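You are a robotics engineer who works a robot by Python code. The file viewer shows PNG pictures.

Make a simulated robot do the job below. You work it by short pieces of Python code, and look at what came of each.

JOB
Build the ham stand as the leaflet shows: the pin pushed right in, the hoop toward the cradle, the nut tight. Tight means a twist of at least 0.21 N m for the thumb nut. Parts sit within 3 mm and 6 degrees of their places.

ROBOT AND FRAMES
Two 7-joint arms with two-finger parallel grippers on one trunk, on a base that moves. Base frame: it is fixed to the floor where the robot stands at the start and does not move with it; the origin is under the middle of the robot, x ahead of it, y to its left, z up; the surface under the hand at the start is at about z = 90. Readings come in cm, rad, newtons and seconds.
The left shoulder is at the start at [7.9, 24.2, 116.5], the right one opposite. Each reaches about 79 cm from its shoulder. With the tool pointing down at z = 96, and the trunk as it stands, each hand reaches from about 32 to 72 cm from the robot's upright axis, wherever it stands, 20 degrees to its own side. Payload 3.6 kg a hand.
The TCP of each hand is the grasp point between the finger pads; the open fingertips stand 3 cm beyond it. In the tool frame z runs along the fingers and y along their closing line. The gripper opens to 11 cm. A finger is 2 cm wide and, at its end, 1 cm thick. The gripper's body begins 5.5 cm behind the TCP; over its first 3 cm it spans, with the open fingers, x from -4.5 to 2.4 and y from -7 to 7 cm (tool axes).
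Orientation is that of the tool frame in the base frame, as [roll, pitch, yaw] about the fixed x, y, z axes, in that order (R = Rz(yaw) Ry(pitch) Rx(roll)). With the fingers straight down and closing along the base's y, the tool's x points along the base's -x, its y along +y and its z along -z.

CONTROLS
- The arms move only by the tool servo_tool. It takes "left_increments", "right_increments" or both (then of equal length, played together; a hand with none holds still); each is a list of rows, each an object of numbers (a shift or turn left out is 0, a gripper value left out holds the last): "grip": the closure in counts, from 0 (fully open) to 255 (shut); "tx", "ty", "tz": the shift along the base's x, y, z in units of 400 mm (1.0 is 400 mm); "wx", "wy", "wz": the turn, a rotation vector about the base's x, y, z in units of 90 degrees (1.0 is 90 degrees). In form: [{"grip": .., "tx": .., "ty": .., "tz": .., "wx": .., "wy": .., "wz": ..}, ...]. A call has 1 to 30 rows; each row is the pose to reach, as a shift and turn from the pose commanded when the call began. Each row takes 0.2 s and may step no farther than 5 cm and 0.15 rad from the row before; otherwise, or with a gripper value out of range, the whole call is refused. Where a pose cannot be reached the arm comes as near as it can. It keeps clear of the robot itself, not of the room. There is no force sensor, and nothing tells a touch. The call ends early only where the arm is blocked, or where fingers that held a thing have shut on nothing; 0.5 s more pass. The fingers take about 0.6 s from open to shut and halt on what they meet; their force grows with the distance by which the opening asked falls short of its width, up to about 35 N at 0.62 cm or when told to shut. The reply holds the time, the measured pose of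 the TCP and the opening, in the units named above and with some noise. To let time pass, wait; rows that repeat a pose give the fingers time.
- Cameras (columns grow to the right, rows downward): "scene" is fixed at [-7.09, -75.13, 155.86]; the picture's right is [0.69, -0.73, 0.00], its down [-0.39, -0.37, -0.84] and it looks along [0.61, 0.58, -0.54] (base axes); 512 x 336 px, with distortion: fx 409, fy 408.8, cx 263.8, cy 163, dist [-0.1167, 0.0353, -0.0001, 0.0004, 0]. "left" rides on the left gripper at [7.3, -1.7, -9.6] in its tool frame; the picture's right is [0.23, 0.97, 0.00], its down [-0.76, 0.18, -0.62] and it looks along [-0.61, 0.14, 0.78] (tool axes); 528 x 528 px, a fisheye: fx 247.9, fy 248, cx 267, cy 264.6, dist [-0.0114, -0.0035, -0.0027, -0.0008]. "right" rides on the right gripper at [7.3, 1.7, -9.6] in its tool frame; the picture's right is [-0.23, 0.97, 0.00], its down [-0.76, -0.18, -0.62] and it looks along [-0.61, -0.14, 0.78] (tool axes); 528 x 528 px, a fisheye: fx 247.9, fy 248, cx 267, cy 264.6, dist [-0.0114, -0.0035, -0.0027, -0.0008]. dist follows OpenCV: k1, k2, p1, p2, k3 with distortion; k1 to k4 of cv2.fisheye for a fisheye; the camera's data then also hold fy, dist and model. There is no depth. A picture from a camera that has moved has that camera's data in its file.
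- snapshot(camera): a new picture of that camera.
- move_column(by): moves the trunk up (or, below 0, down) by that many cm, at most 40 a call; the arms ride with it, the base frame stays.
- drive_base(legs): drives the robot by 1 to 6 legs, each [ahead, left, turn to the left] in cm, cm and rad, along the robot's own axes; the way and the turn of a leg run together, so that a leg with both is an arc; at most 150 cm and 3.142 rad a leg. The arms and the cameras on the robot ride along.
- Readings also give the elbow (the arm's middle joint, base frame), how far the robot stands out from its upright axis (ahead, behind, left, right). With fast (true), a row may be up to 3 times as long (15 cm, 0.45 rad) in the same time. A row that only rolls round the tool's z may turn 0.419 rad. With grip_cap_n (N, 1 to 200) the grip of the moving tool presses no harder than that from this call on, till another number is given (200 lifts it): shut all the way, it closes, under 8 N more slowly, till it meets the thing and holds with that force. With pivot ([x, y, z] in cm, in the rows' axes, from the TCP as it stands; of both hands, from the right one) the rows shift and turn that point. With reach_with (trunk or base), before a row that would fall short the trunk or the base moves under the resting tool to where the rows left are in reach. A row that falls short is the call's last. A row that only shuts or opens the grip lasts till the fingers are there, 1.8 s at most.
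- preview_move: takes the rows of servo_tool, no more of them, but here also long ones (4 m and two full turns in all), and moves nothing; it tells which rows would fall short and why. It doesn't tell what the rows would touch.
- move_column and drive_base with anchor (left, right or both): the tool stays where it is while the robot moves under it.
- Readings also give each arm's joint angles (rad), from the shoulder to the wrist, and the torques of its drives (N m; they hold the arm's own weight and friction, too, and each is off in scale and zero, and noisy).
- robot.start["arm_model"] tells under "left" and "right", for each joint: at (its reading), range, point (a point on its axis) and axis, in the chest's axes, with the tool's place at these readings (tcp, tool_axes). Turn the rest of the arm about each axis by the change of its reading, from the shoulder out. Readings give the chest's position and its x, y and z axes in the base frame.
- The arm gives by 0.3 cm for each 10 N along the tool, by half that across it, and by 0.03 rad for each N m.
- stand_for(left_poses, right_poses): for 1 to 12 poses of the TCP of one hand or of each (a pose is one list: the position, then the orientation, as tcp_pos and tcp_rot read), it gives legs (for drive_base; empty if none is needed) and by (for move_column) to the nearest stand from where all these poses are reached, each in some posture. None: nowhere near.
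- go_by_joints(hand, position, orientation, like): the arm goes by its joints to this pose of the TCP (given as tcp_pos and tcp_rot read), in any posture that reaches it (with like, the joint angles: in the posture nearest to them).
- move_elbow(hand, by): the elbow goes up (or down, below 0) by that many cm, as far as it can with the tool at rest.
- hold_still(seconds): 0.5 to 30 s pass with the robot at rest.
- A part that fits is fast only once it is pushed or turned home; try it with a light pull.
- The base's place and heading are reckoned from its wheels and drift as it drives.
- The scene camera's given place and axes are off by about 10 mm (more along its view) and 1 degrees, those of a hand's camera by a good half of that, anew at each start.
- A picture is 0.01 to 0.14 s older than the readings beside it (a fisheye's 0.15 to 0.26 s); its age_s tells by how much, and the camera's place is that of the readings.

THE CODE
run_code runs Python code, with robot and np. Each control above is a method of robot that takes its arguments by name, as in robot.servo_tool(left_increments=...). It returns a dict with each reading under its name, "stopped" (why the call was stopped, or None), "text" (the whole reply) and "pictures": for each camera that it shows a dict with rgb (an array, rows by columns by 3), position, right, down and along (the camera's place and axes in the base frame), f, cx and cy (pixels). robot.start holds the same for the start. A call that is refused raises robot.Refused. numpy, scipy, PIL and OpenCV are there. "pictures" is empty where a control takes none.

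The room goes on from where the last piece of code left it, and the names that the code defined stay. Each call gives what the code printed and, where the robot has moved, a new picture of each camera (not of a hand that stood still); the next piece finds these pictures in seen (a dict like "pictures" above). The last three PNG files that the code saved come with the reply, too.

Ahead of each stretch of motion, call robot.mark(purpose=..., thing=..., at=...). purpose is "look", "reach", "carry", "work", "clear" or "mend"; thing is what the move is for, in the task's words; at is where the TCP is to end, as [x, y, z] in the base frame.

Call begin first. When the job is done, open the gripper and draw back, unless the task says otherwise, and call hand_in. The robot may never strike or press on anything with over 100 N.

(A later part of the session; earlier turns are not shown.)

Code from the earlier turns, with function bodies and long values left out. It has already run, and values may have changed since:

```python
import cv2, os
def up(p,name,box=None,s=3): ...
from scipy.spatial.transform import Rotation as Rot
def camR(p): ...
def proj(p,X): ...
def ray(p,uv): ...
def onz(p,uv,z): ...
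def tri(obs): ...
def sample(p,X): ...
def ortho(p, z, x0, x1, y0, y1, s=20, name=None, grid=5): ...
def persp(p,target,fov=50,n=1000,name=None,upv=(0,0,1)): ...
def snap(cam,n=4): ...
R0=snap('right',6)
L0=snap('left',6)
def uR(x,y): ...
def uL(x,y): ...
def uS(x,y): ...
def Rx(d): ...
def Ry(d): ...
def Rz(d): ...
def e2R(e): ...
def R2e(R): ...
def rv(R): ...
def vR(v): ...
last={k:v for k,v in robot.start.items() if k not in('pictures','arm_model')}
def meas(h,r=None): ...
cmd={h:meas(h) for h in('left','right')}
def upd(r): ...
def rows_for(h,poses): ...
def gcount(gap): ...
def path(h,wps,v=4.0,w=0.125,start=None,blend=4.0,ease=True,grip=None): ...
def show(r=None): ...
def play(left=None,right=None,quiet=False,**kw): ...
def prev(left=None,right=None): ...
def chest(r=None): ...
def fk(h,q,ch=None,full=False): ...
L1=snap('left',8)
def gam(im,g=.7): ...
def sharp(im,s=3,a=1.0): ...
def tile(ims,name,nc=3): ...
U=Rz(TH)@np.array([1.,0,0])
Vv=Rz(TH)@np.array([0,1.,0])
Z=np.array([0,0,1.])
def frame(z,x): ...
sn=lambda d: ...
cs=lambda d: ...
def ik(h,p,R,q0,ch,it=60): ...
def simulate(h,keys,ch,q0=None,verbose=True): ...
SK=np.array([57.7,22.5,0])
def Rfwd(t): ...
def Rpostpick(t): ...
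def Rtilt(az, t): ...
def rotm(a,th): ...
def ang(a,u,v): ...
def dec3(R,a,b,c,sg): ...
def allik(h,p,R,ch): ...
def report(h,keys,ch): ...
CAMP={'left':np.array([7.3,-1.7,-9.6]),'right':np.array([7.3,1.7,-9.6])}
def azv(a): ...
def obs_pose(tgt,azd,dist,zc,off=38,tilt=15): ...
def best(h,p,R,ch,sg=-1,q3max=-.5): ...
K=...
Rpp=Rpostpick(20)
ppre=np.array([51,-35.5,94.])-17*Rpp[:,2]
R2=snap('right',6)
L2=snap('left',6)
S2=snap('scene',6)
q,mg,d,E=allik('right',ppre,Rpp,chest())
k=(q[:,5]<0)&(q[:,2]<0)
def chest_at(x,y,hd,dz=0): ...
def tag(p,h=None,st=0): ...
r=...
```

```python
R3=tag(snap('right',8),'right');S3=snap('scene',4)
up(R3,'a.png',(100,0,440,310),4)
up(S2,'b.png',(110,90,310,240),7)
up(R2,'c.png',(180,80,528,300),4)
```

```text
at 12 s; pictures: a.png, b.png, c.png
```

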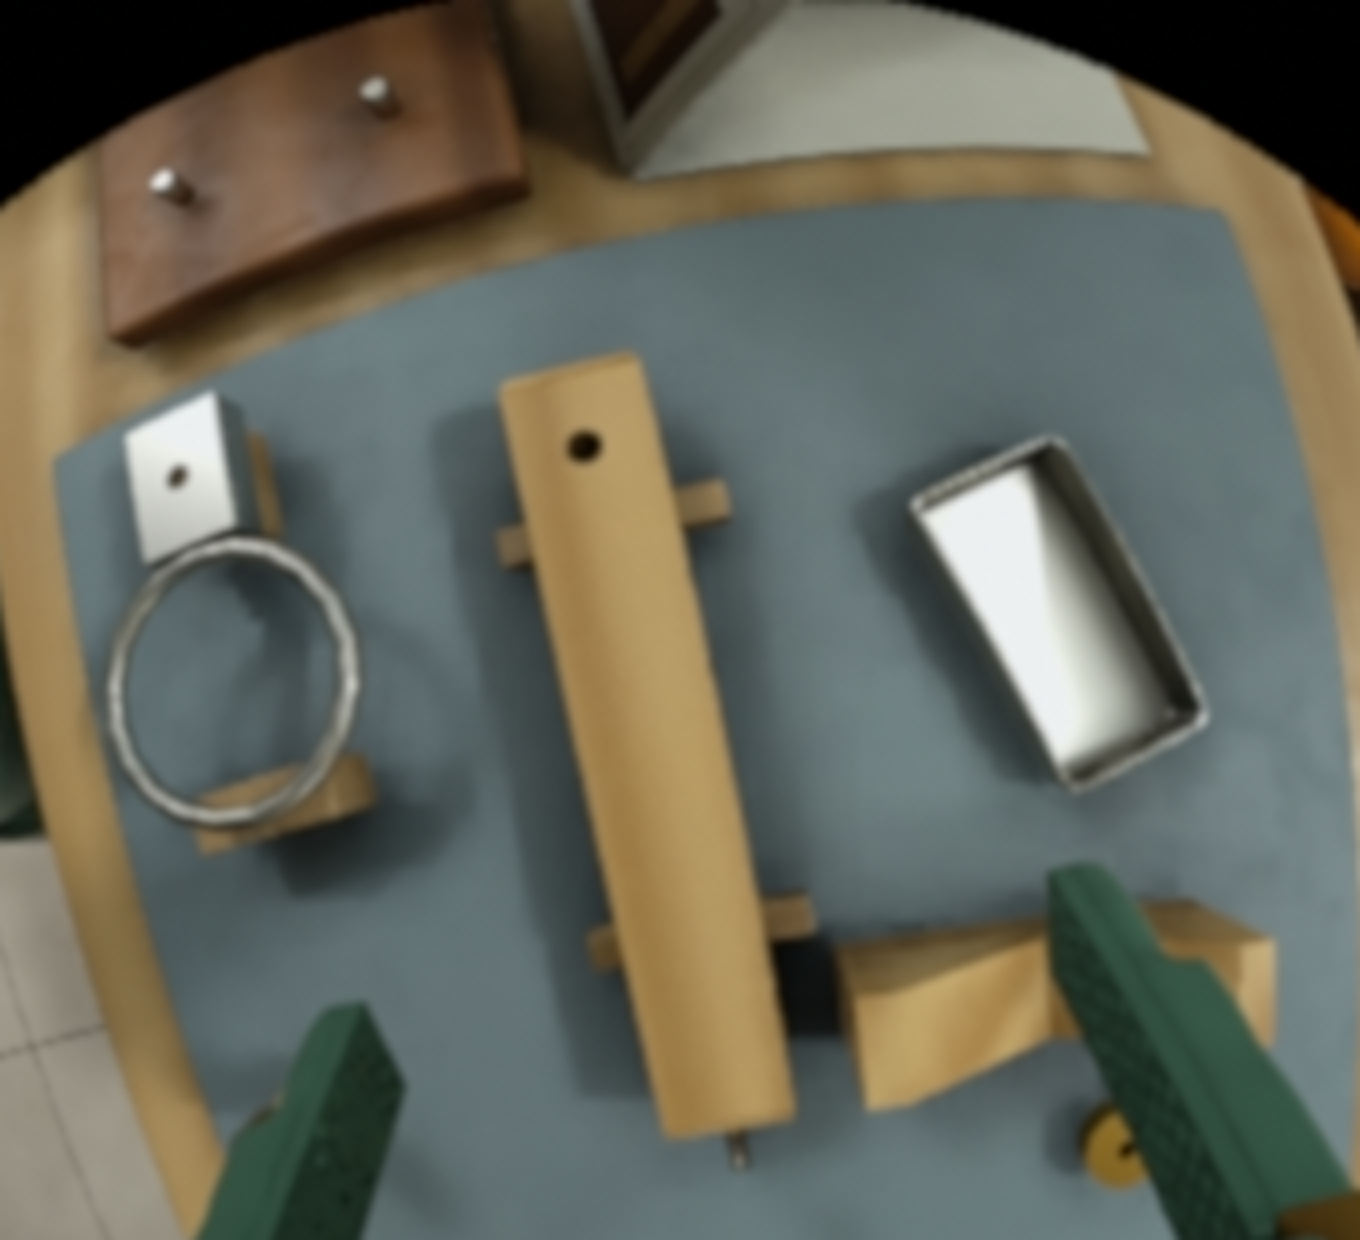

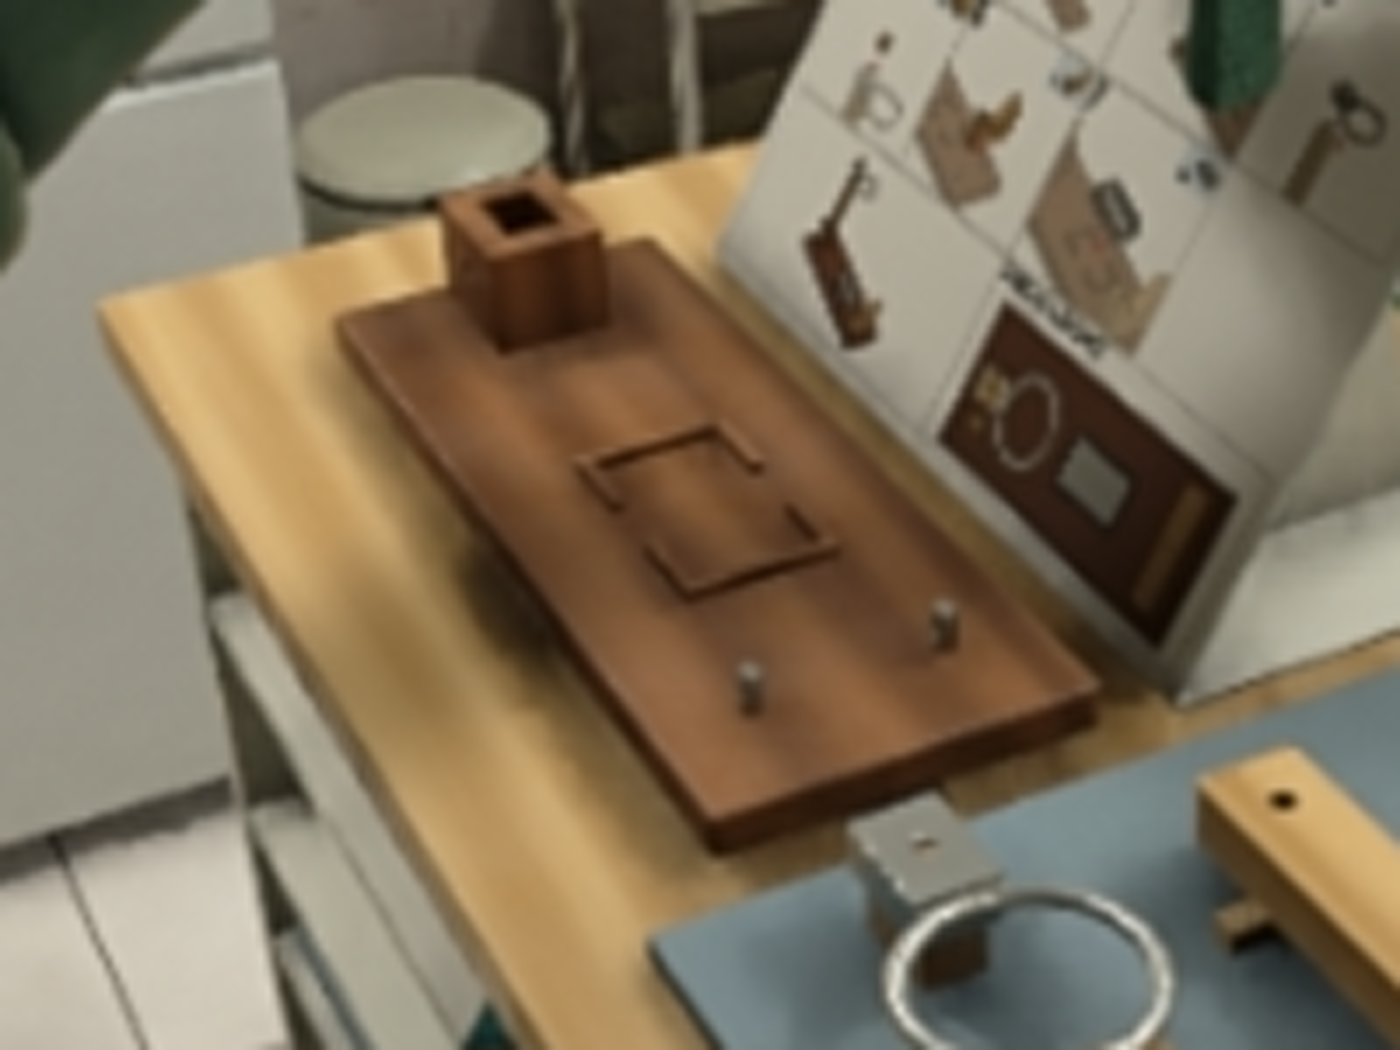

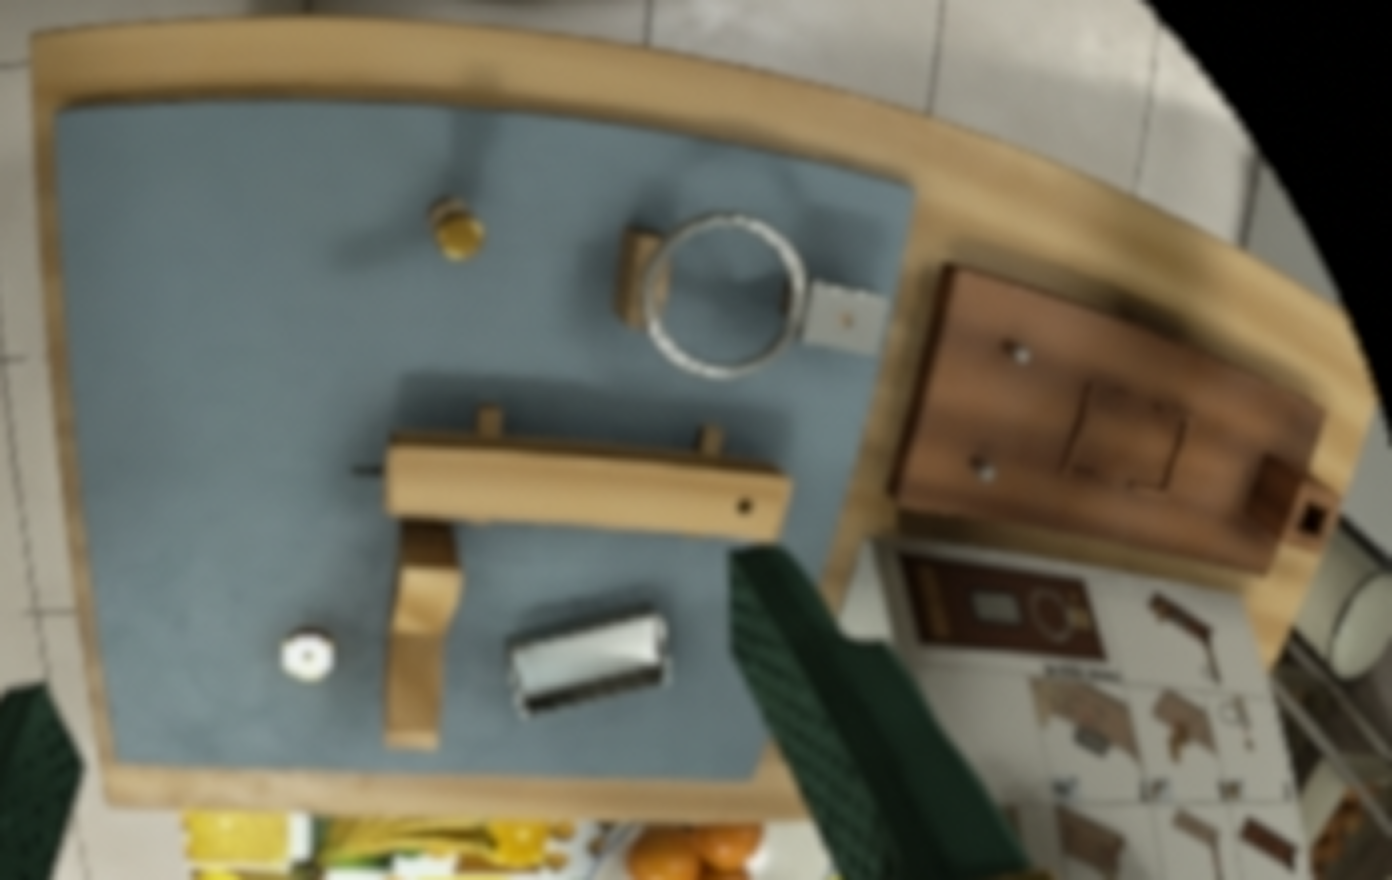

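```python
import time
PAR={};PRI={}
def par(n,v,s=None,reset=False):
    if n in PAR and not reset: return
    v=np.atleast_1d(np.array(v,float));PAR[n]=v.copy();PRI[n]=(v.copy(),np.broadcast_to(np.array(30. if s is None else s,float),v.shape).copy())
class Tr:
    def __init__(s): s.k=[]
    def __getitem__(s,n):
        if n not in s.k:s.k.append(n)
        return PAR[n]
def rod(v):
    t=np.sqrt(v@v)
    if t<1e-12: return np.eye(3)
    a=v/t;K=np.array([[0,-a[2],a[1]],[a[2],0,-a[0]],[-a[1],a[0],0]]);return np.eye(3)+np.sin(t)*K+(1-np.cos(t))*K@K
def rodd(v): return rod(np.radians(v))
def rz(d): c,s=cs(d),sn(d);return np.array([[c,-s,0],[s,c,0],[0,0,1.]])
def mount(h):
    s=1 if h=='left' else -1
    return Rot.from_matrix(np.array([[s*.2275,.9738,0],[-.761,s*.1778,-.6238],[-.6075,s*.142,.7815]]).T).as_matrix()
MR={h:mount(h) for h in('left','right')}
for h in('left','right'): par('m_'+h,np.zeros(6),[.4,.4,.4,.6,.6,.6]);par('k_'+h,np.zeros(3),[.003,.7,.7])
par('m_scene',np.zeros(6),[1,1,1.5,1,1,1]);par('k_scene',np.zeros(3),[.003,.7,.7])
PICS={};STC={0:np.zeros(3)}
def addpic(n,p,cam=None,sig=(.08,.12)):
    if cam: p['cam']=cam
    p['name']=n;p.setdefault('st',0);PICS[n]=p;h=p['cam']
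    if h!='scene':
        Rt=Rot.from_matrix(camR(p)).as_matrix()@MR[h].T;p['tc']=(p['position']-Rt@CAMP[h],Rt)
        par('n_'+n,np.zeros(6),[sig[0]]*3+[sig[1]]*3,True)
    return p
def toolpose(P,p):
    t,R=p['tc'];n=P['n_'+p['name']];t=t+n[:3];R=rodd(n[3:])@R
    if p['st']:
        b=P['st%d'%p['st']];Q=rodd(b[3:]);c=STC[p['st']];t=c+Q@(t-c)+b[:3];R=Q@R
    return t,R
def cam(p,P=PAR):
    h=p['cam'];m=P['m_'+h];k=P['k_'+h]
    if h=='scene': R0_=camR(p);c=p['position']+R0_@m[:3];R=R0_@rodd(m[3:])
    else:
        t,Q=toolpose(P,p);c=t+Q@(CAMP[h]+m[:3]);R=Q@MR[h]@rodd(m[3:])
    return dict(position=c,right=R[:,0],down=R[:,1],along=R[:,2],f=p['f']*(1+k[0]),fy=p['fy']*(1+k[0]),cx=p['cx']+k[1],cy=p['cy']+k[2],dist=p['dist'],model=p['model'],rgb=p['rgb'])
BL={}
def solve(it=8,free=None,verbose=True,keys=None):
    global COV,IDX
    bl={k:BL[k] for k in (keys or BL)};dep={}
    for k,f in bl.items(): t=Tr();f(t);dep[k]=[n for n in t.k if free is None or n in free]
    names=[n for n in PAR if any(n in d for d in dep.values())];IDX={};o=0
    for n in names: IDX[n]=np.arange(o,o+len(PAR[n]));o+=len(PAR[n])
    for i in range(it):
        H=np.zeros((o,o));g=np.zeros(o)
        for n in names: w=1/PRI[n][1]**2;H[IDX[n],IDX[n]]+=w;g[IDX[n]]+=w*(PAR[n]-PRI[n][0])
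        for k,f in bl.items():
            if not dep[k]: continue
            r=f(PAR);J=[];ix=[]
            if len(r)==0: continue
            for n in dep[k]:
                for j in range(len(PAR[n])):
                    if PRI[n][1][j]<1e-4: continue
                    v=PAR[n][j];PAR[n][j]=v+1e-5;J.append((f(PAR)-r)/1e-5);PAR[n][j]=v;ix.append(IDX[n][j])
            if not ix: continue
            J=np.array(J).T;w=(1/(1+(r/getattr(f,'c',2.5))**2))*getattr(f,'w',1)
            H[np.ix_(ix,ix)]+=J.T@(J*w[:,None]);g[ix]+=J.T@(w*r)
        d=-np.linalg.solve(H,g)
        for n in names: PAR[n]+=d[IDX[n]]
        if np.abs(d).max()<3e-3: break
    COV=np.linalg.inv(H)
    if verbose: print('its',i+1,'step',np.abs(d).max().round(4))
def pr(*ns):
    for n in ns: print(n,PAR[n].round(3),'+-',np.sqrt(np.diag(COV)[IDX[n]]).round(3) if n in IDX else '')
def obs_pt(pn,fn,uv,s=.5,key=None):
    p=PICS[pn];uv=np.array(uv,float)
    if isinstance(fn,str):
        nm='x_'+fn;key=key or fn;fn=lambda P,p,nm=nm:P[nm]
    BL[(pn,'pt',key)]=lambda P:(proj(cam(p,P),fn(P,p))-uv)/s
def lm(name,obs,s=.5):
    if 'x_'+name not in PAR: par('x_'+name,tri([(cam(PICS[n]),uv) for n,uv in obs.items()])[0])
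    for n,uv in obs.items(): obs_pt(n,name,uv,s)
def zz(x0,y0,s): return lambda x,y:np.array([x0+(x+.5)/s-.5,y0+(y+.5)/s-.5])
for n,p in dict(S=S2,R0=R0,L0=L0,R2=R2,R3=R3,L1=L1,L2=L2).items(): addpic(n,p)
u3=zz(100,0,4);uS2=zz(110,90,7);u2=zz(180,80,4)
lm('hoophole',dict(R0=uR(965,401),L0=uL(434,411),S=uS2(925,843),R2=u2(847,320),R3=u3(177,476)),.3)
lm('posthole',dict(L0=uL(354,593),S=uS2(1284,800),R2=u2(744,506),R3=u3(584,446)),.3)
lm('nut',dict(R0=uR(365,746),L0=uL(104,604),S=uS(1069,778),R2=u2(307,657),R3=u3(1127,1149)),.4)
lm('mat1',dict(R0=uR(1029,248),L0=uL(635,264),S=uS2(650,943),R2=u2(914,186),R3=u3(54,461)),.7)
lm('mat2',dict(R0=uR(69,155),R2=u2(57,110)),.7)
lm('mat3',dict(R0=uR(170,833),R2=u2(112,764),S=uS(1396,887)),.7)
lm('mat4',dict(R0=uR(815,843),R2=u2(753,779),S=uS(828,447),R3=u3(1223,209)),.7)
lm('b1',dict(R0=uR(1067,341),L0=uL(658,378),S=uS2(711,820),R2=u2(955,267),R3=u3(111,338)),.7)
lm('b2',dict(R0=uR(995,585),S=uS2(1099,687),R2=u2(903,497),R3=u3(526,174)),.7)
lm('b3',dict(S=uS2(337,316),R2=u2(1326,408)),.7)
lm('b4',dict(S=uS2(650,238),R2=u2(1266,574),L0=uL(1196,889)),.7)
lm('dowel1',dict(R0=uR(1122,432),L0=uL(711,507),S=uS2(750,671),R2=u2(1022,354),R3=u3(164,182)),.6)
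lm('dowel2',dict(R0=uR(1078,552),L0=uL(657,642),S=uS2(944,609),R2=u2(987,471),R3=u3(374,90)),.6)
lm('pintop',dict(R0=uR(545,309),S=uS(581,829),R2=u2(460,237),L0=uL(113,279)),.6)
lm('studtip',dict(R0=uR(412,560),S=uS(860,835),R2=u2(352,470),R3=u3(740,1165)),.8)
lm('sock',dict(S=uS2(522,212),R2=u2(1311,519),L0=uL(1243,854)),.6)
solve(20)
pr(*[n for n in PAR if n[:2] in('m_','x_','k_')])
print({k[0]+k[2]:f(PAR).round(1).tolist() for k,f in BL.items() if np.abs(f(PAR)).max()>1.5})
for n in('R2','L2','R3'):
    p=PICS[n];f_=fk(p['cam'],p['q'],p['ch']);print(n,'cam-read',p['tc'][0]-p['tool'][0],np.degrees(rv(p['tc'][1]@p['tool'][1].T)),'cam-cmd',p['tc'][0]-p['cmd'][0],np.degrees(rv(p['tc'][1]@p['cmd'][1].T)),'cam-fk',p['tc'][0]-f_[0])
```

```text
its 8 step 0.0024
m_left [-0.332 -0.137  0.143  0.313  0.297  0.408] +- [0.283 0.289 0.314 0.383 0.322 0.313]
k_left [ 0.001 -0.056  0.18 ] +- [0.003 0.676 0.663]
m_right [ 1.221 -0.118 -0.02  -0.011  0.047 -0.   ] +- [0.174 0.169 0.302 0.262 0.264 0.295]
k_right [ 0.001  0.164 -0.015] +- [0.003 0.655 0.639]
m_scene [ 0.583  0.305  0.592 -0.21  -0.805 -0.444] +- [0.455 0.506 0.527 0.306 0.316 0.306]
k_scene [ 0.     0.055 -0.01 ] +- [0.003 0.696 0.696]
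x_hoophole [ 41.337 -21.371  95.586] +- [0.155 0.174 0.336]
x_posthole [ 51.997 -27.594  94.824] +- [0.147 0.152 0.348]
x_nut [ 58.081 -54.455  92.57 ] +- [0.162 0.129 0.383]
x_mat1 [ 35.076 -14.049  90.82 ] +- [0.198 0.232 0.374]
x_mat2 [ 23.238 -58.54   91.906] +- [0.203 0.69  1.94 ]
x_mat3 [ 64.666 -70.384  90.749] +- [0.401 0.243 0.539]
x_mat4 [ 78.093 -25.129  90.053] +- [0.648 0.375 0.744]
x_b1 [ 39.831 -12.     92.131] +- [0.205 0.236 0.372]
x_b2 [ 55.058 -15.789  91.813] +- [0.225 0.285 0.43 ]
x_b3 [50.175 27.217 92.829] +- [0.811 1.572 1.105]
x_b4 [65.778 24.285 92.027] +- [0.708 0.767 0.725]
x_dowel1 [44.709 -8.489 94.171] +- [0.222 0.248 0.365]
x_dowel2 [ 52.386 -10.517  94.094] +- [0.225 0.244 0.368]
x_pintop [ 34.144 -41.035  97.522] +- [0.12  0.129 0.358]
x_studtip [ 46.185 -48.851  93.421] +- [0.133 0.116 0.383]
x_sock [57.192 21.93  97.267] +- [0.58  0.681 0.626]
{'R0b2': [-3.4, -1.1], 'R2b2': [-1.6, 2.3]}
R2 cam-read [0.047 0.039 0.039] [ 0.005 -0.1    0.055] cam-cmd [ 0.017  0.159 -0.101] [ 0.005 -0.158  0.055] cam-fk [0.085 0.148 0.044]
L2 cam-read [ 0.018 -0.043  0.21 ] [-0.014  0.031 -0.001] cam-cmd [ 0.002 -0.062 -0.005] [-0.26   0.158 -0.111] cam-fk [-0.037  0.045  0.07 ]
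R3 cam-read [-0.146  0.177  0.079] [-0.097 -0.1   -0.113] cam-cmd [-0.02   0.078  0.024] [-0.051  0.088 -0.014] cam-fk [-0.066  0.23   0.048]
at 12 s; pictures: none, as the robot has not moved
```

```python
def camtool(h,p,P=PAR):
    m=P['m_'+h];k=P['k_'+h];R=MR[h]@rodd(m[3:])
    return dict(position=CAMP[h]+m[:3],right=R[:,0],down=R[:,1],along=R[:,2],f=p['f']*(1+k[0]),fy=p['fy']*(1+k[0]),cx=p['cx']+k[1],cy=p['cy']+k[2],dist=p['dist'],model=p['model'],rgb=p['rgb'])
def plane(c,o,a,b,ra,rb,s=60,grid=1,g=1):
    # picture of the plane o+a*i+b*j ; a to the right, b up
    A_=ra[0]+(np.arange(int((ra[1]-ra[0])*s))+.5)/s;B_=rb[1]-(np.arange(int((rb[1]-rb[0])*s))+.5)/s
    im=gam(sample(c,np.array(o,float)+A_[None,:,None]*np.array(a,float)+B_[:,None,None]*np.array(b,float)),g).copy()
    if grid:
        ov=im.copy()
        for x in np.arange(np.ceil(ra[0]/grid)*grid,ra[1],grid):
            k=int(round((x-ra[0])*s-.5));cv2.line(ov,(k,0),(k,im.shape[0]),(0,255,255),1)
            for I in(im,ov):cv2.putText(I,'%g'%x,(k+2,12),0,.4,(255,255,0),1)
        for y in np.arange(np.ceil(rb[0]/grid)*grid,rb[1],grid):
            k=int(round((rb[1]-y)*s-.5));cv2.line(ov,(0,k),(im.shape[1],k),(0,255,255),1)
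            for I in(im,ov):cv2.putText(I,'%g'%y,(2,k-2),0,.4,(255,255,0),1)
        im=cv2.addWeighted(im,.75,ov,.25,0)
    return im
tile([plane(camtool(h,p),[0,y,0],[1,0,0],[0,0,1],(-3,3),(-6,5),60,g=.55) for h,p in(('right',R3),('left',L1)) for y in(-5.5,5.5)],'a.png',4)
tile([cv2.resize(gam(p['rgb'][b[1]:b[1]+150,b[0]:b[0]+110],.55),None,fx=5,fy=5,interpolation=cv2.INTER_CUBIC) for p,b in[(R3,(110,220)),(R3,(350,200)),(L1,(80,180)),(L1,(335,215))]],'b.png',2)
```

```text
at 12 s; pictures: a.png, b.png
```

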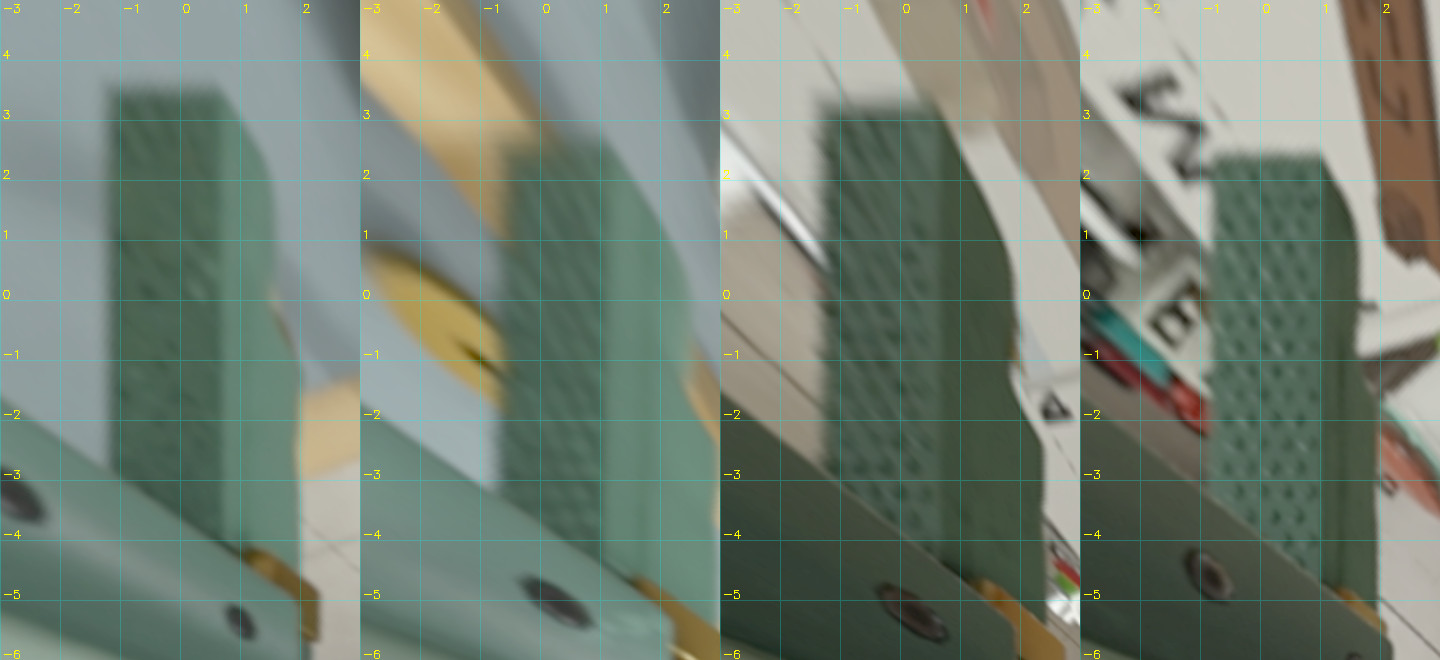

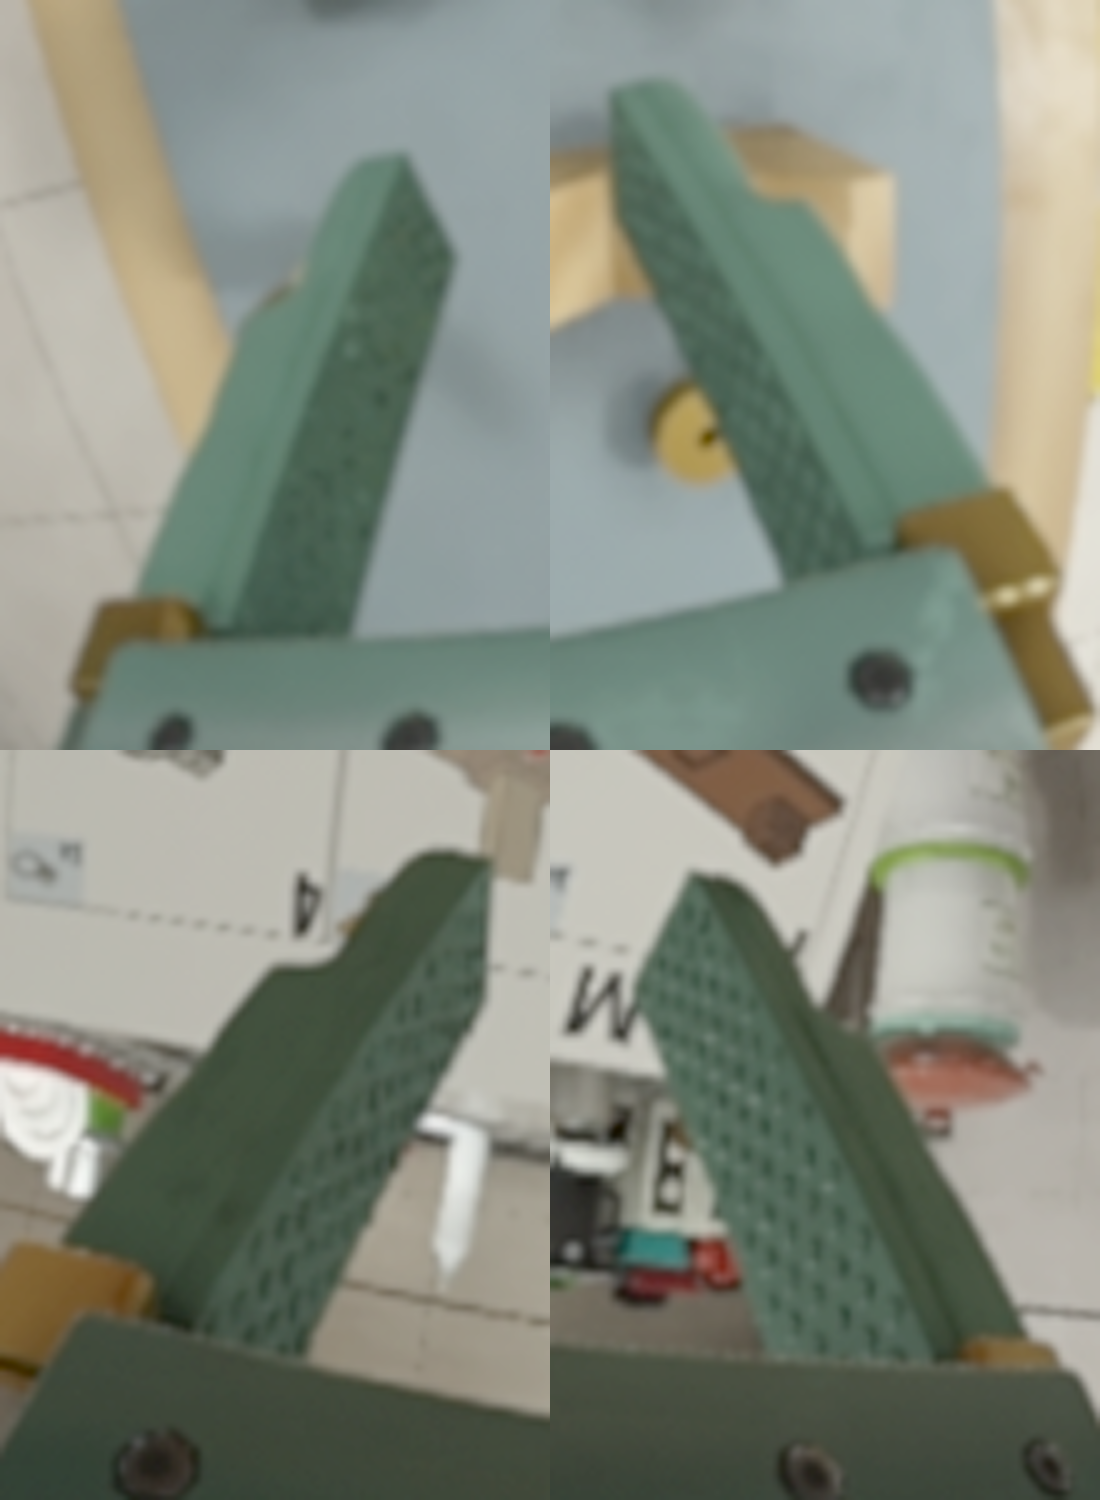

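```python
par('fing',[.9,3.0,0],[.1,.04,.02])
def obs_finger(h,p,sx,sy,uv,gap=11.,s=.3,key=''):
    BL[(h,'fing',str((sx,sy,key)))]=lambda P:(proj(camtool(h,p,P),[sx*P['fing'][0],sy*(gap/2+P['fing'][2]),P['fing'][1]])-uv)/s
obs_finger('right',R3,1,-1,zz(110,220,5)(404,152));obs_finger('right',R3,-1,-1,zz(110,220,5)(457,259))
obs_finger('right',R3,1,1,zz(350,200,5)(611-550,89));obs_finger('right',R3,-1,1,zz(350,200,5)(613-550,215))
obs_finger('left',L1,1,-1,zz(80,180,5)(492,859-750));obs_finger('left',L1,-1,-1,zz(80,180,5)(487,998-750))
obs_finger('left',L1,1,1,zz(335,215,5)(692-550,871-750));obs_finger('left',L1,-1,1,zz(335,215,5)(634-550,988-750))
solve(20);pr('m_left','m_right','fing','x_mat1','x_b1','x_posthole','x_hoophole','x_sock')
# ---------- edge models
def seg(a,b,n,m=.12):
    t=np.linspace(m,1-m,n)[:,None];a=np.array(a,float);b=np.array(b,float);d=b-a
    return a+t*d,np.broadcast_to(d/np.sqrt(d@d),(n,3))
def rect(C,nm,hx,hy,z,nx,ny,c=(0,0),m=.12):
    x0,x1,y0,y1=c[0]-hx,c[0]+hx,c[1]-hy,c[1]+hy
    C[nm+'x-']=seg([x0,y0,z],[x0,y1,z],ny,m);C[nm+'x+']=seg([x1,y0,z],[x1,y1,z],ny,m)
    C[nm+'y-']=seg([x0,y0,z],[x1,y0,z],nx,m);C[nm+'y+']=seg([x0,y1,z],[x1,y1,z],nx,m)
def verts(C,nm,hx,hy,z0,z1,n,c=(0,0),m=.12):
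    for a,sa in((-1,'-'),(1,'+')):
        for b,sb in((-1,'-'),(1,'+')): C[nm+sa+sb]=seg([c[0]+a*hx,c[1]+b*hy,z0],[c[0]+a*hx,c[1]+b*hy,z1],n,m)
EX,EY,EZ=np.eye(3)
def circ(c,r,n,a=EX,b=EY):
    t=np.arange(n)[:,None]*2*np.pi/n
    return np.array(c,float)+r*(np.cos(t)*a+np.sin(t)*b),-np.sin(t)*a+np.cos(t)*b
def cylsil(C,nm,c,r,z0,z1,n,e,m=.15):
    d=e[:2]-np.array(c);D=np.hypot(*d);a0=np.arctan2(d[1],d[0]);da=np.arccos(min(1,r/D))
    for s,k in((1,'a'),(-1,'b')):
        x=c[0]+r*np.cos(a0+s*da);y=c[1]+r*np.sin(a0+s*da);C[nm+k]=seg([x,y,z0],[x,y,z1],n,m)
def sbox(hx,hy,z0,z1,c=(0,0)): return np.r_[np.eye(3),-np.eye(3)],np.array([c[0]+hx,c[1]+hy,z1,hx-c[0],hy-c[1],-z0])
def scyl(r,z0,z1,c=(0,0)):
    t=np.arange(24)*np.pi/12;N=np.c_[np.cos(t),np.sin(t),0*t];return np.r_[N,[EZ,-EZ]],np.r_[r*.99+N[:,:2]@np.array(c,float),z1,-z0]
SH={}
def shape(f): SH[f.__name__[3:]]=f;return f
@shape
def sh_mat(P,e,sol=False):
    d=P['d_mat'];C={}
    if sol: return [sbox(d[0]/2,d[1]/2,-.3,0)]
    rect(C,'t',d[0]/2,d[1]/2,0,24,24,m=.03);return C
@shape
def sh_board(P,e,sol=False):   # origin under the socket centre, on the board's top
    W,ya,yb,T=P['d_board'];sx,sy,H,ox,oy=P['d_sock'];hz,hr=P['d_shole'];C={}
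    if sol: return [sbox(W/2,(ya+yb)/2,-T,0,(0,(yb-ya)/2)),sbox(sx/2,sy/2,0,H)]
    rect(C,'t',W/2,(ya+yb)/2,0,12,24,(0,(yb-ya)/2),.04);rect(C,'b',W/2,(ya+yb)/2,-T,12,24,(0,(yb-ya)/2),.04)
    rect(C,'st',sx/2,sy/2,H,8,8);rect(C,'sb',sx/2,sy/2,0,8,8);verts(C,'sv',sx/2,sy/2,0,H,8);rect(C,'so',ox/2,oy/2,H,6,6,m=.2)
    C['hole']=circ([-sx/2,0,hz],hr,16,EY,EZ);return C
@shape
def sh_post(P,e,sol=False):    # z along the post from its foot, x along the cross hole
    T,W,L,hz,hr=P['d_post'];sr,sl=P['d_stud'];cb,lb,ct,lt=P['d_cham'];C={}
    if sol: return [sbox(T/2,W/2,lb,L-lt),sbox(T/2-cb,W/2-cb,0,lb+.1),sbox(T/2-ct,W/2-ct,L-lt-.1,L),scyl(sr,L,L+sl)]
    verts(C,'v',T/2,W/2,lb,L-lt,36,m=.02);rect(C,'b',T/2-cb,W/2-cb,0,5,7,m=.2);rect(C,'t',T/2-ct,W/2-ct,L,5,7,m=.2)
    C['h-']=circ([-T/2,0,hz],hr,12,EY,EZ);cylsil(C,'s',(0,0),sr,L,L+sl,6,e);return C
@shape
def sh_hoop(P,e,sol=False):    # origin on the cap's top, ring toward -y
    T,W,H,hr=P['d_cap'];ry,rzz,Rr,rr=P['d_ring'];C={}
    if sol: return [sbox(T/2,W/2,-H,0)]
    rect(C,'t',T/2,W/2,0,7,9);rect(C,'b',T/2,W/2,-H,7,9);verts(C,'v',T/2,W/2,-H,0,3,m=.25);C['hole']=circ([0,0,0],hr,10)
    X,Tg=circ([0,-ry,rzz],Rr,32);k=np.abs(np.arange(32)-8)>3;X=X[k];Tg=Tg[k];n=np.cross(Tg,X-e);n/=np.linalg.norm(n,axis=1)[:,None]
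    C['ro']=(X+rr*n,Tg);C['ri']=(X-rr*n,Tg);return C
INST={}
def inst(name,shp,pos,R,sig=(2,2,2,1e-5,1e-5,5),held=None):
    par('p_'+name,np.r_[pos,0,0,0],sig,True);INST[name]=dict(shape=shp,R=R,held=held)
def ipose(P,name,p=None):
    I=INST[name];v=P['p_'+name];t,R=v[:3],rodd(v[3:])@I['R']
    if I['held']=='tool':
        a,Q=toolpose(P,p if p['cam']=='right' else PICS[p['with']]);return a+Q@t,Q@R
    if I['held']:
        a,Q=ipose(P,I['held'],p);return a+Q@t,Q@R
    return t,R
def curves(P,name,p,c):
    t,R=ipose(P,name,p);return SH[INST[name]['shape']](P,R.T@(c['position']-t)),t,R
def hidden(X,e,sol,t,R,eps=.02):
    x=(X-t)@R;o=R.T@(e-t);hid=np.zeros(len(X),bool)
    for N,d in sol:
        a=x@N.T-(d-eps);b=(o-x)@N.T
        with np.errstate(all='ignore'): s=-a/b
        lo=np.where(b<0,s,0).max(1).clip(0);hi=np.where(b>0,s,1).min(1).clip(None,1);hid|=lo<hi
    return hid
def gripsol(g,pad=.08):
    o=[sbox(3.45,7.3,-9,-5.3,(-1.05,0))]
    for s in(1,-1): o+=[sbox(1+pad,.5+pad,-1,3+pad,(0,s*(g/2+.5))),sbox(1.05+pad,.85+pad,-6,-.3,(0,s*(g/2+.85)))]
    return o
def visible(p,c,X):
    v=np.ones(len(X),bool)
    for n in p['insts']:
        v&=~hidden(X,c['position'],SH[INST[n]['shape']](PAR,None,True),*ipose(PAR,n,p))
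    uv=proj(c,X);H,W=p['rgb'].shape[:2]
    v&=(uv[:,0]>5)&(uv[:,1]>5)&(uv[:,0]<W-6)&(uv[:,1]<H-6);d=X-c['position'];v&=d@c['along']>.45*np.linalg.norm(d,axis=1)
    if p['cam']!='scene':
        v&=np.hypot(uv[:,0]-267,uv[:,1]-264.6)<259
        v&=~hidden(X,c['position'],gripsol(p.get('gap',11)),*toolpose(PAR,p))
    if p.get('with'): q=PICS[p['with']];v&=~hidden(X,c['position'],gripsol(q['gap']),*toolpose(PAR,q))
    return v
MEAS={}
import re
def measure(pn,name,use=None,w=2.5,s=.3,thr=4,filt=None):
    p=PICS[pn];c=cam(p);C,t,R=curves(PAR,name,p,c);old=MEAS.get((pn,name),{})
    use=use or old.get('use','.');filt=filt or old.get('filt')
    ks=[k for k in C if re.match(use,k)]
    Xo=np.vstack([C[k][0] for k in ks]);X=Xo@R.T+t;T=np.vstack([C[k][1] for k in ks])@R.T;lab=np.concatenate([[k]*len(C[k][0]) for k in ks])
    v=visible(p,c,X);uv=proj(c,X);tg=proj(c,X+.01*T)-uv;tg/=np.linalg.norm(tg,axis=1)[:,None]+1e-12;nr=np.c_[-tg[:,1],tg[:,0]]
    if filt: v&=filt(Xo,lab)
    o=np.arange(-w-.5,w+.51,.125);G=(uv[:,None,None,:]+o[None,:,None,None]*nr[:,None,None,:]+np.array([-1,0,1.])[None,None,:,None]*tg[:,None,None,:]).astype(np.float32)
    im=cv2.GaussianBlur(p['rgb'].astype(np.float32),(0,0),.5)
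    pf=cv2.remap(im,G[...,0].reshape(len(X),-1),G[...,1].reshape(len(X),-1),cv2.INTER_CUBIC).reshape(len(X),len(o),3,3).mean(2)
    g=np.linalg.norm(pf[:,8:]-pf[:,:-8],axis=2)/1.73;oo=o[4:-4];i=g.argmax(1);gm=g.max(1)
    wt=np.clip(g-.75*gm[:,None],0,None)*(np.abs(oo[None]-oo[i][:,None])<1.2);off=(wt*oo).sum(1)/(wt.sum(1)+1e-9)
    ok=v&(gm>thr)&(i>2)&(i<len(oo)-3);m=(uv+off[:,None]*nr)[ok];n_=nr[ok];sg=np.hypot(s,2.0/gm[ok])
    def f(P):
        c=cam(p,P);C,t,R=curves(P,name,p,c);X=np.vstack([C[k][0] for k in ks])[ok]@R.T+t
        return ((proj(c,X)-m)*n_).sum(1)/sg
    l=lab[ok];f.w=np.array([min(1,4./(l==k).sum()) for k in l]);f.c=1.5
    BL[(pn,'edge',name)]=f;MEAS[(pn,name)]=dict(use=use,m=m,lab=l,sg=sg,filt=filt)
def remeasure(w=2,pics=None):
    for pn,name in list(MEAS):
        if pics is None or pn in pics: measure(pn,name,w=w)
def drop(pn,name): BL.pop((pn,'edge',name),None);MEAS.pop((pn,name),None)
def eres(pn,name):
    M=MEAS[(pn,name)];r=BL[(pn,'edge',name)](PAR)*M['sg'];print(pn,name,' '.join('%s:%.2f(%d)'%(k,np.median(r[M['lab']==k]),(M['lab']==k).sum()) for k in dict.fromkeys(M['lab'])))
def over(pn,tgt,fov,n=700,g=.7,draw=True,upv=(0,0,1),insts=None):
    p=PICS[pn];c=cam(p);V=persp(c,tgt,fov,n,upv=upv);im=gam(V['rgb'],g).copy();p['V']=V
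    if draw:
      for name in insts or p['insts']:
        C,t,R=curves(PAR,name,p,c);X=np.vstack([x[0] for x in C.values()])@R.T+t;X=X[visible(p,c,X)&((X-c['position'])@V['along']>1)]
        for u in proj(V,X): cv2.circle(im,(int(u[0]*8),int(u[1]*8)),12,(255,0,0),-1,cv2.LINE_AA,3)
        if (pn,name) in MEAS and len(MEAS[(pn,name)]['m']):
            r_=ray(c,MEAS[(pn,name)]['m']);r_=r_[r_@V['along']>.1]
            for u in proj(V,c['position']+r_): cv2.circle(im,(int(u[0]*8),int(u[1]*8)),9,(0,255,0),-1,cv2.LINE_AA,3)
    return im
par('d_mat',[44,46]);par('d_board',[16,37,4.5,1.8],1);par('d_sock',[5.4,6.4,5,3,4],1);par('d_shole',[2.5,.45],[.5,.2])
par('d_post',[2.8,3.8,22.5,2.5,.45],1);par('d_stud',[.25,2],[.1,.5]);par('d_cham',[.15,.3,.1,.15],[.05,1e-5,.05,1e-5]);par('d_cap',[3.5,4.6,1.5,.33],.5);par('d_ring',[6.9,-.3,4.1,.3],.5)
inst('mat','mat',[50.3,-42.2,90.6],rz(-14.5));inst('board','board',[57.2,21.9,92.1],rz(-14.5))
Rl=frame(-Vv,-Z);inst('post0','post',PAR['x_posthole']+2.5*Vv-1.4*Z,Rl);inst('hoop0','hoop',PAR['x_hoophole'],rz(-14.5))
for n in('S','R0','L0','R2','R3'):
    PICS[n]['insts']=['mat','board','post0','hoop0']
    measure(n,'mat',w=5);measure(n,'board','t|s',w=3);measure(n,'post0',w=3);measure(n,'hoop0','t|r|h',w=2.5)
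t0=time.time();solve(6);remeasure(2.5);solve(6);remeasure(1.5);solve(6);print(time.time()-t0)
pr(*[n for n in PAR if n[:2] in('m_','d_','p_','k_','n_')])
tile([over('R3',[50,-30,92],85,upv=U),over('R0',[48,-30,92],75),over('L0',[52,0,92],75),over('S',[52,-5,92],35)],'a.png',2)
```

```text
its 4 step 0.0027
m_left [-0.287 -0.253  0.473  0.26   0.064  0.281] +- [0.072 0.065 0.078 0.293 0.27  0.093]
m_right [ 1.304 -0.344 -0.191 -0.048  0.214 -0.206] +- [0.057 0.044 0.076 0.221 0.204 0.088]
fing [0.923 2.994 0.001] +- [0.009 0.039 0.019]
x_mat1 [ 34.945 -14.231  90.976] +- [0.104 0.118 0.174]
x_b1 [ 39.669 -12.181  92.305] +- [0.104 0.12  0.172]
x_posthole [ 51.827 -27.659  95.002] +- [0.081 0.085 0.151]
x_hoophole [ 41.19  -21.485  95.729] +- [0.076 0.082 0.124]
x_sock [56.396 21.002 97.858] +- [0.415 0.473 0.463]
its 6 step 0.0504
its 6 step 0.0069
its 6 step 0.0025
4.31652307510376
m_left [-0.329 -0.233  0.432  0.342  0.108  0.242] +- [0.051 0.047 0.071 0.217 0.206 0.084]
k_left [-0.001  0.278  0.578] +- [0.002 0.626 0.535]
m_right [ 1.39  -0.29  -0.191 -0.397  0.314 -0.23 ] +- [0.045 0.032 0.068 0.143 0.164 0.079]
k_right [0.004 0.91  0.435] +- [0.002 0.565 0.494]
m_scene [ 0.414  0.352  0.935 -0.206 -0.676 -1.005] +- [0.155 0.168 0.288 0.133 0.131 0.085]
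k_scene [0.002 0.059 0.024] +- [0.003 0.668 0.69 ]
n_R0 [-0.08   0.08   0.047 -0.023  0.05  -0.047] +- [0.056 0.053 0.051 0.081 0.092 0.072]
n_L0 [ 0.027 -0.059  0.091 -0.04   0.024  0.114] +- [0.066 0.071 0.066 0.111 0.117 0.097]
n_R2 [-0.055  0.017 -0.047 -0.081  0.07  -0.075] +- [0.061 0.057 0.06  0.082 0.091 0.072]
n_R3 [ 0.107 -0.036 -0.09  -0.213 -0.157  0.077] +- [0.065 0.055 0.053 0.102 0.101 0.077]
n_L1 [0. 0. 0. 0. 0. 0.] +- 
n_L2 [0. 0. 0. 0. 0. 0.] +- 
d_mat [43.163 46.25 ] +- [0.108 0.108]
d_board [15.665 37.288  4.093  1.8  ] +- [0.047 0.126 0.077 1.   ]
d_sock [5.333 6.792 4.933 2.513 3.866] +- [0.035 0.064 0.034 0.04  0.059]
d_shole [2.5  0.45] +- [0.5 0.2]
d_post [ 2.505  3.982 22.765  2.702  0.421] +- [0.039 0.019 0.054 0.028 0.014]
d_stud [0.016 2.002] +- [0.014 0.5  ]
d_cham [0.22  0.3   0.163 0.15 ] +- [0.028 0.    0.027 0.   ]
d_cap [3.356 4.648 1.5   0.317] +- [0.021 0.024 0.5   0.015]
d_ring [ 6.896 -0.296  4.1    0.215] +- [0.027 0.029 0.014 0.01 ]
p_mat [ 49.992 -42.4    91.279   0.      0.     -0.382] +- [0.075 0.065 0.109 0.    0.    0.103]
p_board [56.869 21.531 92.301  0.     0.    -0.446] +- [0.123 0.167 0.115 0.    0.    0.107]
p_post0 [ 52.528 -25.188  93.814   0.      0.     -0.041] +- [0.067 0.06  0.104 0.    0.    0.102]
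p_hoop0 [ 41.249 -21.629  95.673   0.      0.      0.284] +- [0.058 0.056 0.099 0.    0.    0.152]
at 12 s; pictures: a.png
```

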